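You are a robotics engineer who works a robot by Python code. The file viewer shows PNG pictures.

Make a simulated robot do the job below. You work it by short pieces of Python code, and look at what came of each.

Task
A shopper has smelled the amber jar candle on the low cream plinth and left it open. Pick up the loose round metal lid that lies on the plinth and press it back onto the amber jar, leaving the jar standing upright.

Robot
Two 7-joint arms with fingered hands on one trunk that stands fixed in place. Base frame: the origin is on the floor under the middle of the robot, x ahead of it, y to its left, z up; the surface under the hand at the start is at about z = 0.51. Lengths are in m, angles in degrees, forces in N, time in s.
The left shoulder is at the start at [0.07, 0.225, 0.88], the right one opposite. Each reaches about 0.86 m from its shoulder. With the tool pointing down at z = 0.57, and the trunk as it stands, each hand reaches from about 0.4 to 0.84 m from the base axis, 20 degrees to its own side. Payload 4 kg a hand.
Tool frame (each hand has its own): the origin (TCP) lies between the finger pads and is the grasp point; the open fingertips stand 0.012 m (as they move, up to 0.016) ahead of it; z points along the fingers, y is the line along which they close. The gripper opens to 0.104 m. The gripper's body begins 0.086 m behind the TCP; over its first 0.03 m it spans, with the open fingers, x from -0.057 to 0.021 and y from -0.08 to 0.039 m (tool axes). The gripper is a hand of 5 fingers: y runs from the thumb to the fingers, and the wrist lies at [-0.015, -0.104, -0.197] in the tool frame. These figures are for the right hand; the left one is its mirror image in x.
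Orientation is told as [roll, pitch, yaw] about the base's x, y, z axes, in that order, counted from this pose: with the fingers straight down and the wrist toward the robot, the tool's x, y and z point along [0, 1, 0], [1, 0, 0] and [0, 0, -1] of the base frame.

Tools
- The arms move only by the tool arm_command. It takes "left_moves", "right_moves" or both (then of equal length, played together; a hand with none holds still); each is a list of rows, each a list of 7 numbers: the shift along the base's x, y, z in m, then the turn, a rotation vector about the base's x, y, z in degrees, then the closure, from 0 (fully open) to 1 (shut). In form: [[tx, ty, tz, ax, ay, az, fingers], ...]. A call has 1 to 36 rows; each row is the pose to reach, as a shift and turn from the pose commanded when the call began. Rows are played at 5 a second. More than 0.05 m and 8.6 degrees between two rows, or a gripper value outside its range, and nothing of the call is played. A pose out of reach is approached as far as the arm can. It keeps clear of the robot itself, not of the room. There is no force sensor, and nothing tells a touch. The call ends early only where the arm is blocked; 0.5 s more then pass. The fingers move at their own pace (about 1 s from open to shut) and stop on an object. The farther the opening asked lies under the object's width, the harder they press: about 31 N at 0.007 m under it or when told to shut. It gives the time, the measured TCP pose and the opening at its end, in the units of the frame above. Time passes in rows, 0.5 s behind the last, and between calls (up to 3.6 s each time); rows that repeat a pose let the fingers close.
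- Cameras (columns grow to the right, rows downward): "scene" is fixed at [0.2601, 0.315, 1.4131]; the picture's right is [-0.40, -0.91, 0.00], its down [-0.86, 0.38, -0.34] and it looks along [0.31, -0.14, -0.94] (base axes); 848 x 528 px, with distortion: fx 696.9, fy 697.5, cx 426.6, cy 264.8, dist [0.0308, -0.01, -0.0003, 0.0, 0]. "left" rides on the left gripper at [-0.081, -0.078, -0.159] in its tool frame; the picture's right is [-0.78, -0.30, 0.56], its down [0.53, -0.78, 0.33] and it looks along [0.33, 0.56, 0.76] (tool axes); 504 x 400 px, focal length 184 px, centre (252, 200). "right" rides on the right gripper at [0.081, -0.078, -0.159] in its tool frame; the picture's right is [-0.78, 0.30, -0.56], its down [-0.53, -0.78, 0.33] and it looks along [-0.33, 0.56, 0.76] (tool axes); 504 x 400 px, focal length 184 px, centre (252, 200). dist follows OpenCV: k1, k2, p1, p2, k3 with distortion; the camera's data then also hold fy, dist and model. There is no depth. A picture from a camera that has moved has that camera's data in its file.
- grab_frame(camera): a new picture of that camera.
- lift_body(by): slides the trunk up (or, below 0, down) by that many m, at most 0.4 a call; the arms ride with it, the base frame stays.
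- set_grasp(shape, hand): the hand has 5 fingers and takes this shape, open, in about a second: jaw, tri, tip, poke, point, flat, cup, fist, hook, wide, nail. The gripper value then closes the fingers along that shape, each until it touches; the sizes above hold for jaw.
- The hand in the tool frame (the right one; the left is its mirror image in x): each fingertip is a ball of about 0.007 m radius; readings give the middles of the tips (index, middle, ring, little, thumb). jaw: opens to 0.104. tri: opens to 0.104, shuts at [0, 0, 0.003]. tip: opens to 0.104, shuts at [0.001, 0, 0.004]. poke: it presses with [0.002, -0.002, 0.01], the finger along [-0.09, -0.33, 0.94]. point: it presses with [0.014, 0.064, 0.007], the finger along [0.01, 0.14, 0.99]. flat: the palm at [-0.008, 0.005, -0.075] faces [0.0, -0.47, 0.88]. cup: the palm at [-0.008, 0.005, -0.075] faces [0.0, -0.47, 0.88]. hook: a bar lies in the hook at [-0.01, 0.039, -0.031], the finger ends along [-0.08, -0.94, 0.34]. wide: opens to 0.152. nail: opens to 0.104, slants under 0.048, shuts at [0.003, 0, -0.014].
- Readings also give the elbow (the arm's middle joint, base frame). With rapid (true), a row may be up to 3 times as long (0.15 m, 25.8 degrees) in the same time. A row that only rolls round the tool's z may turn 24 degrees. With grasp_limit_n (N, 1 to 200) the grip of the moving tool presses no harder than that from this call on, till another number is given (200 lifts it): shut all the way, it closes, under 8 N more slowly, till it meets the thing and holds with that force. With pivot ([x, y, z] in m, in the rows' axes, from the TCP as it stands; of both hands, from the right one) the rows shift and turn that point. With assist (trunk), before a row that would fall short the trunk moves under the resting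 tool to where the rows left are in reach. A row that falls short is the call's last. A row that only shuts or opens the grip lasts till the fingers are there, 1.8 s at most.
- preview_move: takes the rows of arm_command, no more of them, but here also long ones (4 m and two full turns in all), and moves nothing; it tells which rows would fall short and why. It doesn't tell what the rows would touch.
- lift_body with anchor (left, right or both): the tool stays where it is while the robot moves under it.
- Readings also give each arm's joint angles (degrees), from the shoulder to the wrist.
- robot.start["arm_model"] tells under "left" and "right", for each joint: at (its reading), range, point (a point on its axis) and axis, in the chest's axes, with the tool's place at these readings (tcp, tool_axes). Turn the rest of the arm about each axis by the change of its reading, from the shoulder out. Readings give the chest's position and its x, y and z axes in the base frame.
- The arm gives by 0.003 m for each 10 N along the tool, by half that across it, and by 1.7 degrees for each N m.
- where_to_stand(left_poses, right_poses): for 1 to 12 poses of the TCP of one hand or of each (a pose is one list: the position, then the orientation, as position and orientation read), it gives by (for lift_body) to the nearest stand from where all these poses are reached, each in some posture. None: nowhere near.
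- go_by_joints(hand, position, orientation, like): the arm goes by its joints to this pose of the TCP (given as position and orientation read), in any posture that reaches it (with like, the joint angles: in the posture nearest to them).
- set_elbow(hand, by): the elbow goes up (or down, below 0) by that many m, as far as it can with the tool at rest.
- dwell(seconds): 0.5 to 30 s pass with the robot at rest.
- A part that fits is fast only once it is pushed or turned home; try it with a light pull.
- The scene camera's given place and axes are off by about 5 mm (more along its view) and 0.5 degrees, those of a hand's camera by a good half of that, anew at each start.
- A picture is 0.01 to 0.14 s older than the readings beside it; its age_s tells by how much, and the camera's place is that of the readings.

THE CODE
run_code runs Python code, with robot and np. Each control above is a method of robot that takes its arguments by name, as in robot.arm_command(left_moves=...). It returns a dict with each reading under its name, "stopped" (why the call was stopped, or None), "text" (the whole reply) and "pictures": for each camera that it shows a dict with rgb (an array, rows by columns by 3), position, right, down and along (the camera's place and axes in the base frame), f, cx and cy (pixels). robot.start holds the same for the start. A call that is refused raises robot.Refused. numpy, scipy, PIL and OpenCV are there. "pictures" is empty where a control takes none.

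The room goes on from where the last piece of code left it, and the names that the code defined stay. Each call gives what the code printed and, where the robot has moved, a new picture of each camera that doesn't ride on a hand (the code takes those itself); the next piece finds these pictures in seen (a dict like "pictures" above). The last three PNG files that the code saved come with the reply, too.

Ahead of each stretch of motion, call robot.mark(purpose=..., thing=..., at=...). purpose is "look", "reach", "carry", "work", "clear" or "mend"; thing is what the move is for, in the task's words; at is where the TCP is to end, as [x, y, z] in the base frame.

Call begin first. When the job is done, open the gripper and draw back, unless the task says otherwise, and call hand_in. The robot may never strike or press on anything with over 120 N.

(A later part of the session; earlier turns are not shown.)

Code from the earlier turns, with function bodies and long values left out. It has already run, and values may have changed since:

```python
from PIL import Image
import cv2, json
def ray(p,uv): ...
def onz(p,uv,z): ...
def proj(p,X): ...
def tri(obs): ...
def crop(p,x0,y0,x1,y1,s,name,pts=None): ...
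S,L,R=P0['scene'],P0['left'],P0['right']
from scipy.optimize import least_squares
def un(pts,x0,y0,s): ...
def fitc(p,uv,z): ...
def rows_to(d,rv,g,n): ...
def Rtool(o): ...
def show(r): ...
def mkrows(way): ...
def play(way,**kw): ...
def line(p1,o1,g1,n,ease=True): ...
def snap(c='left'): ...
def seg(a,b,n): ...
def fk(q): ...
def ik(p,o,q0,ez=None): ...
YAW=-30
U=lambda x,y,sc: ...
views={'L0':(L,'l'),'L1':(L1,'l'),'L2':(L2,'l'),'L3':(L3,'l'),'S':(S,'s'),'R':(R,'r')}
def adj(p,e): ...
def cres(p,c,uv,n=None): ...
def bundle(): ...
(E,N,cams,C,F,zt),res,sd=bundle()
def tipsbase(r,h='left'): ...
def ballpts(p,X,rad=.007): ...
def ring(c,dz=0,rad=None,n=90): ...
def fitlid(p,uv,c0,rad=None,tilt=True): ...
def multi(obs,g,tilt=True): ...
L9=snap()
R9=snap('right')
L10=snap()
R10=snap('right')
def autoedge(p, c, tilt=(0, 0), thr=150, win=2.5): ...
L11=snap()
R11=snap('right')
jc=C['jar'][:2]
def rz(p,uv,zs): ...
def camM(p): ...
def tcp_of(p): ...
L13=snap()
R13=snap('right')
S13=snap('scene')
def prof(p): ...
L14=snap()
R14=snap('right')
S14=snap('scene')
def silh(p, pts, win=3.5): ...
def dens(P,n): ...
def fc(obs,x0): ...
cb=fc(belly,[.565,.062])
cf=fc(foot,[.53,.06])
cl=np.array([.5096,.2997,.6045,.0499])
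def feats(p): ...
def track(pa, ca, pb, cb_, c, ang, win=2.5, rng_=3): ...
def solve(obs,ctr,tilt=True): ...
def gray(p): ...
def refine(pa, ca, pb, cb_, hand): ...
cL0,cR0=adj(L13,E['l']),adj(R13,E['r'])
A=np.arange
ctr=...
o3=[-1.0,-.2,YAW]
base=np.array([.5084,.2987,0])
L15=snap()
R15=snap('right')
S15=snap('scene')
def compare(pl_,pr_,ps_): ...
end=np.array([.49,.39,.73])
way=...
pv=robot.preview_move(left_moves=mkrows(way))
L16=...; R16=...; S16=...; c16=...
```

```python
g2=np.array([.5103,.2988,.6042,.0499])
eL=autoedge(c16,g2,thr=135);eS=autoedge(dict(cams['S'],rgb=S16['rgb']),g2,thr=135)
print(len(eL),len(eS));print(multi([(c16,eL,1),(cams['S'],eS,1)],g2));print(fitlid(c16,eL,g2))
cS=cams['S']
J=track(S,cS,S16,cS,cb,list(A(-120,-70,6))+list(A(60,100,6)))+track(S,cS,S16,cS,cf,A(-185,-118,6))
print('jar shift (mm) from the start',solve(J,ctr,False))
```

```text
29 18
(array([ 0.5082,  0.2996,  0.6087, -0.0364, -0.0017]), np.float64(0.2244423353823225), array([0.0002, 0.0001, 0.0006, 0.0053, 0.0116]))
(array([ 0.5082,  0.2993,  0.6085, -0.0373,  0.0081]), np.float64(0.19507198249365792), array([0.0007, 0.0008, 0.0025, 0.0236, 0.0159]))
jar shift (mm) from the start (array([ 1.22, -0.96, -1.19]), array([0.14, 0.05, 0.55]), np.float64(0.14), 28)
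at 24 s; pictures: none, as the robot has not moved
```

```python
L17=snap();R17=snap('right');S17=snap('scene');c17=adj(L17,E['l'])
print(tcp_of(L16),tcp_of(L17),R16['position'],R17['position'])
for k in F: print(k,proj(c17,F[k])[0]*2+.5)
eS=autoedge(dict(cS,rgb=S17['rgb']),g2,thr=125);eS13=autoedge(dict(cS,rgb=S13['rgb']),g2,thr=125);eS15=autoedge(dict(cS,rgb=S15['rgb']),g2,thr=125)
print('scene, lid at z=.6042',fitc(cS,eS,.6042),len(eS))
D=track(S15,cS,S17,cS,cl,A(-150,-45,5),win=2);print('lid edge shift px, pressed -> now',np.round([d[3] for d in D],2))
J=track(S15,cS,S17,cS,cb,A(-120,-60,6))+track(S15,cS,S17,cS,cf,[-130,-124,-118,-180,175]);print('jar',np.round([d[3] for d in J],2))
gg=np.array([.5105,.2988,.6042,.0499])
Image.fromarray(np.hstack([crop(p,300,268,420,388,8,None,[(proj(cS,ring(gg)),(0,255,0))]) for p in(S15,S17)])).save('b.png')
pts=[(proj(c17,ring(gg)),(0,255,0)),(proj(c17,ring(cf+[.001,-.001,0,0])),(0,255,255)),(proj(c17,ring(cb+[.001,-.001,0,0])),(255,0,255))]
crop(L17,279,150,389,260,10,'a.png',pts)
Image.fromarray(np.hstack([crop(p,0,185,60,285,9,None) for p in(R,R15,R17)])).save('c.png')
```

```text
(array([0.4905, 0.3885, 0.7327]), array([ -0.137 ,  -0.0251, -15.7777])) (array([0.4905, 0.3885, 0.7327]), array([ -0.137 ,  -0.0251, -15.7777])) [0.5316 0.1305 0.9578] [0.5316 0.1305 0.9578]
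NL [549.6506 302.5738]
NR [715.6676 117.9398]
B1 [730.053  44.282]
B2 [806.252   43.6774]
B3 [879.0999 -36.2155]
PC [858.7898 746.9986]
PF [383.8498 233.1645]
wick [669.9147 412.819 ]
scene, lid at z=.6042 (array([0.5096, 0.2995, 0.0499]), np.float64(0.0003)) 23
lid edge shift px, pressed -> now [-0.3  -0.15 -0.   -0.   -0.   -0.    0.25  0.05 -0.   -0.   -0.   -0.   -0.   -0.   -0.1  -0.1  -0.1   0.05  0.35  0.25  0.2 ]
jar [ 0.05 -0.   -0.   -0.05 -0.05 -0.05 -0.05 -0.05 -0.05 -0.05  0.05  0.05 -0.   -0.05]
at 24 s; pictures: b.png, a.png, c.png
```

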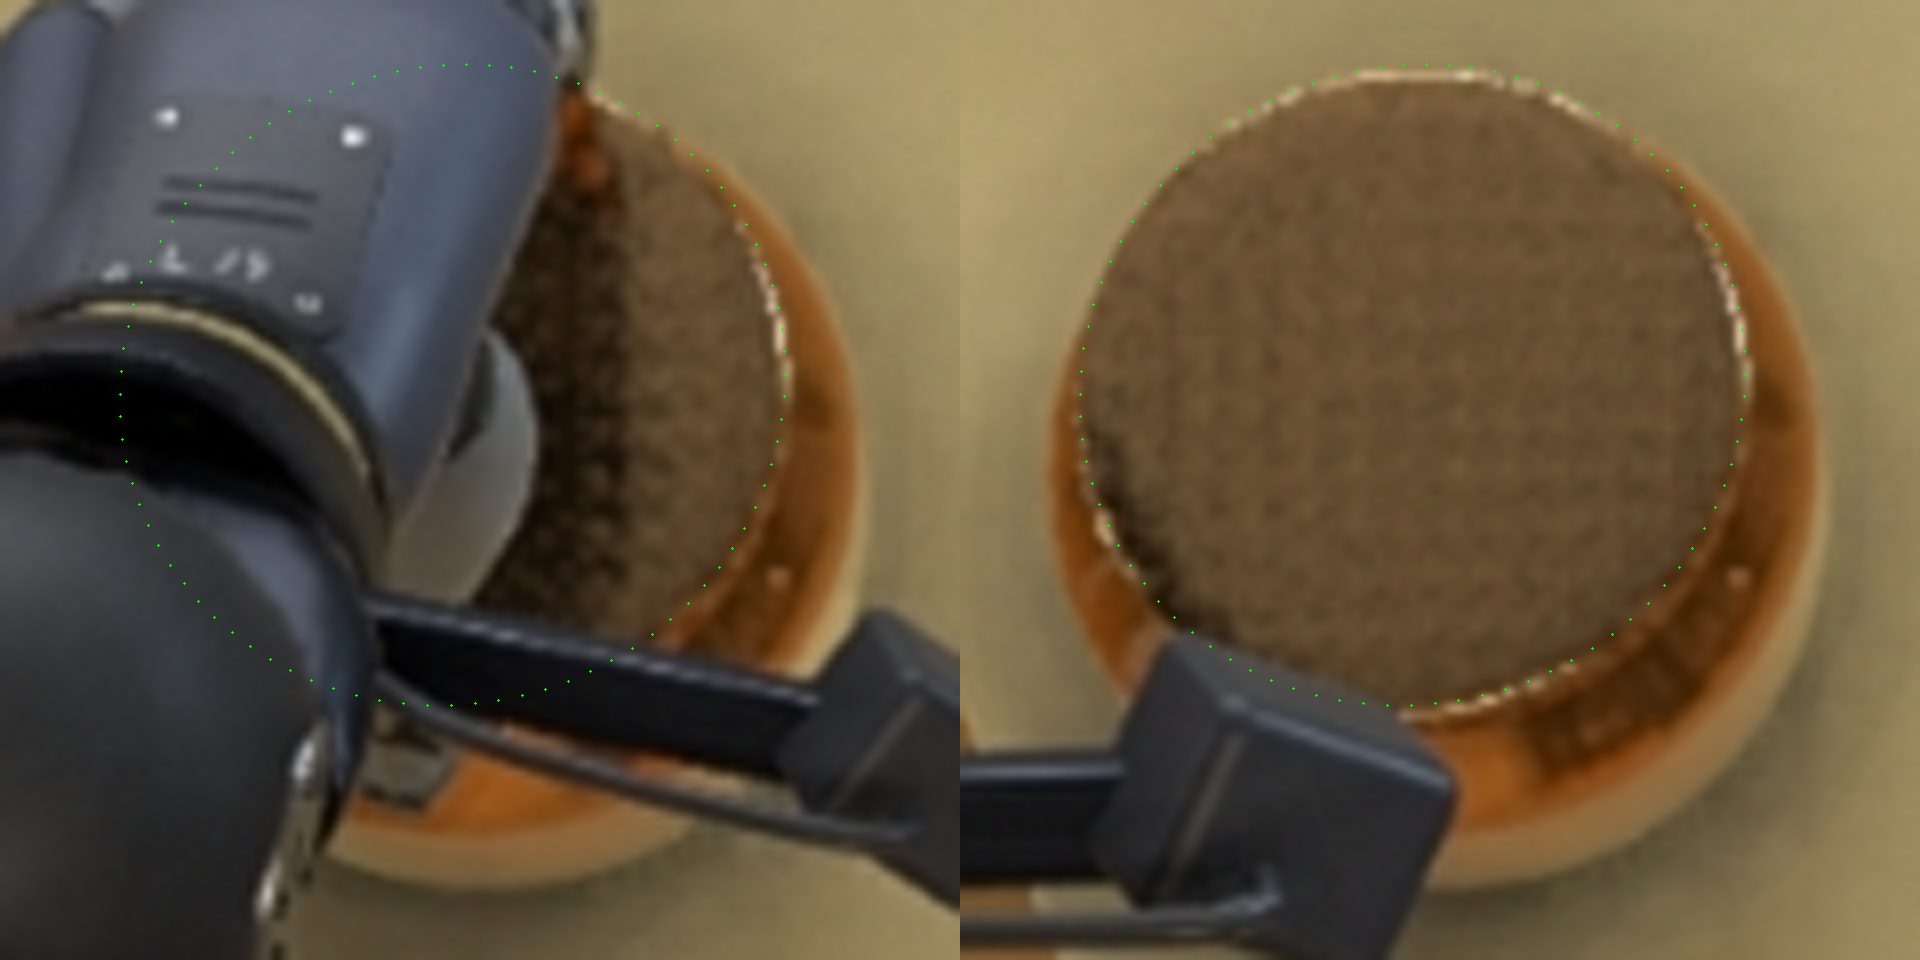

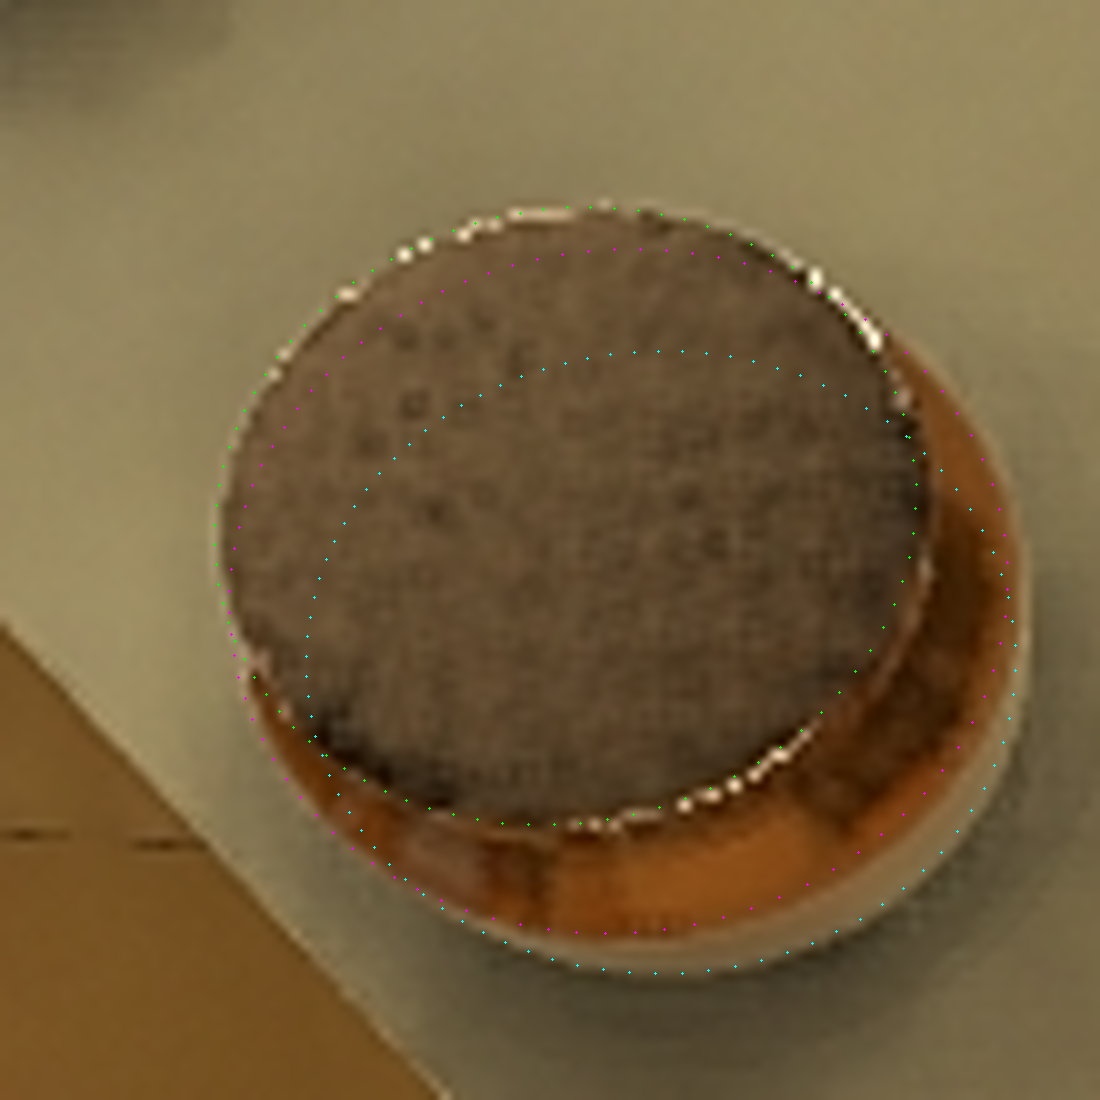

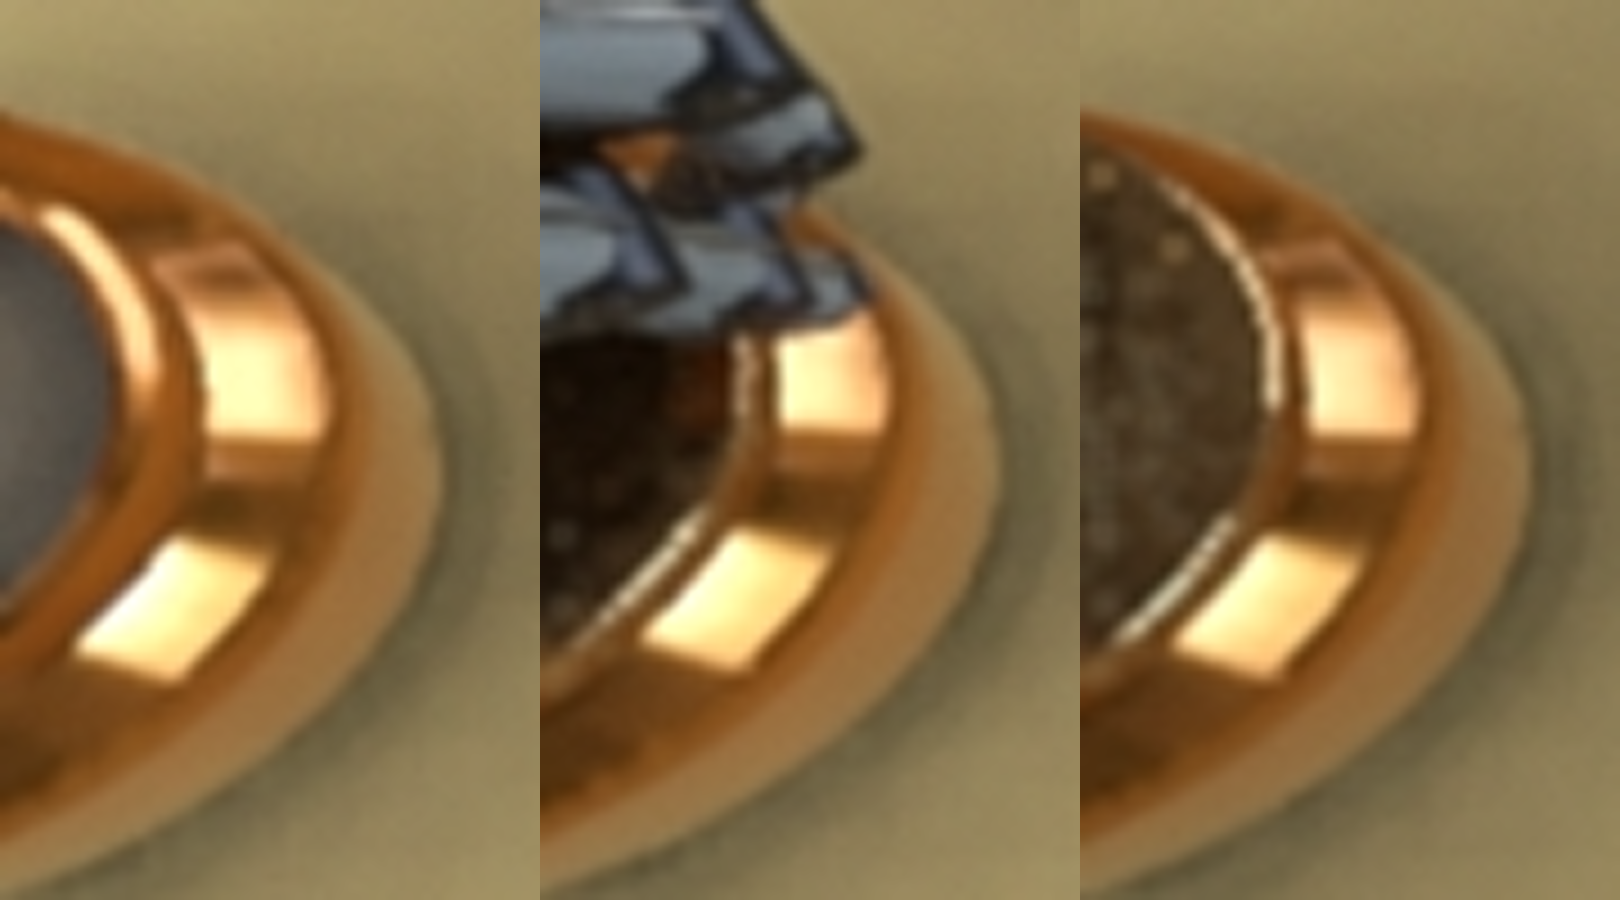

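```python
cR15=adj(R15,E['r']);cR17,*i2=refine(R15,cR15,R17,adj(R17,E['r']),'r')
J=track(R15,cR15,R17,cR17,cf,A(-125,-25,6))+track(S15,cS,S17,cS,cb,A(-120,-60,6))+track(S15,cS,S17,cS,cf,[-130,-124,-118,-180,175,170])
D=track(R15,cR15,R17,cR17,cl,A(-100,-45,4),win=2)+track(S15,cS,S17,cS,cl,A(-150,-45,5),win=2)
print(i2);print('jar',solve(J,ctr,False));print('lid',solve(D,ctr,False))
# add the last left picture to the joint fit, with a loose pose
views['L17']=(L17,'l')
f17={'NL':U(549,303,2),'NR':U(717,118,2),'B1':U(730,43,2),'B2':U(808,44,2),'PC':U(860,746,2),'PF':U(384,233,2)}
def cam17(e):
    c_=adj(c17,e);c_['cx']=c17['cx'];c_['cy']=c17['cy'];return c_
rr=least_squares(lambda e:np.r_[np.concatenate([proj(cam17(e),F[k])[0]-uv for k,uv in f17.items()])/.5,e[:3]/.002,e[3:]/np.radians(.3)],np.zeros(6),x_scale=.001)
cc=cam17(rr.x);print('camera correction mm',(cc['position']-c17['position'])*1e3)
eR=autoedge(dict(cR17,rgb=R17['rgb']),gg,thr=140,win=2.5);eL=autoedge(cc,gg,thr=135)
print(len(eR),multi([(cc,eL,1),(cS,eS,1),(cR17,eR,1)],gg))
```

```text
[array([-0.1917,  0.282 ,  0.265 ]), np.int64(38), np.float64(0.07604812638414415)]
jar (array([ 0.19, -0.2 , -1.5 ]), array([0.06, 0.04, 0.2 ]), np.float64(0.13), 31)
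lid (array([ 0.42, -0.13, -2.04]), array([0.15, 0.07, 0.3 ]), np.float64(0.28), 28)
camera correction mm [0.5833 0.4298 0.7011]
13 (array([ 0.511 ,  0.2986,  0.6007,  0.001 , -0.0381]), np.float64(0.4785274725548866), array([0.0002, 0.0001, 0.0007, 0.0089, 0.0167]))
at 24 s; pictures: none, as the robot has not moved
```

Request:
hand_in()

```text
Handed in.
```

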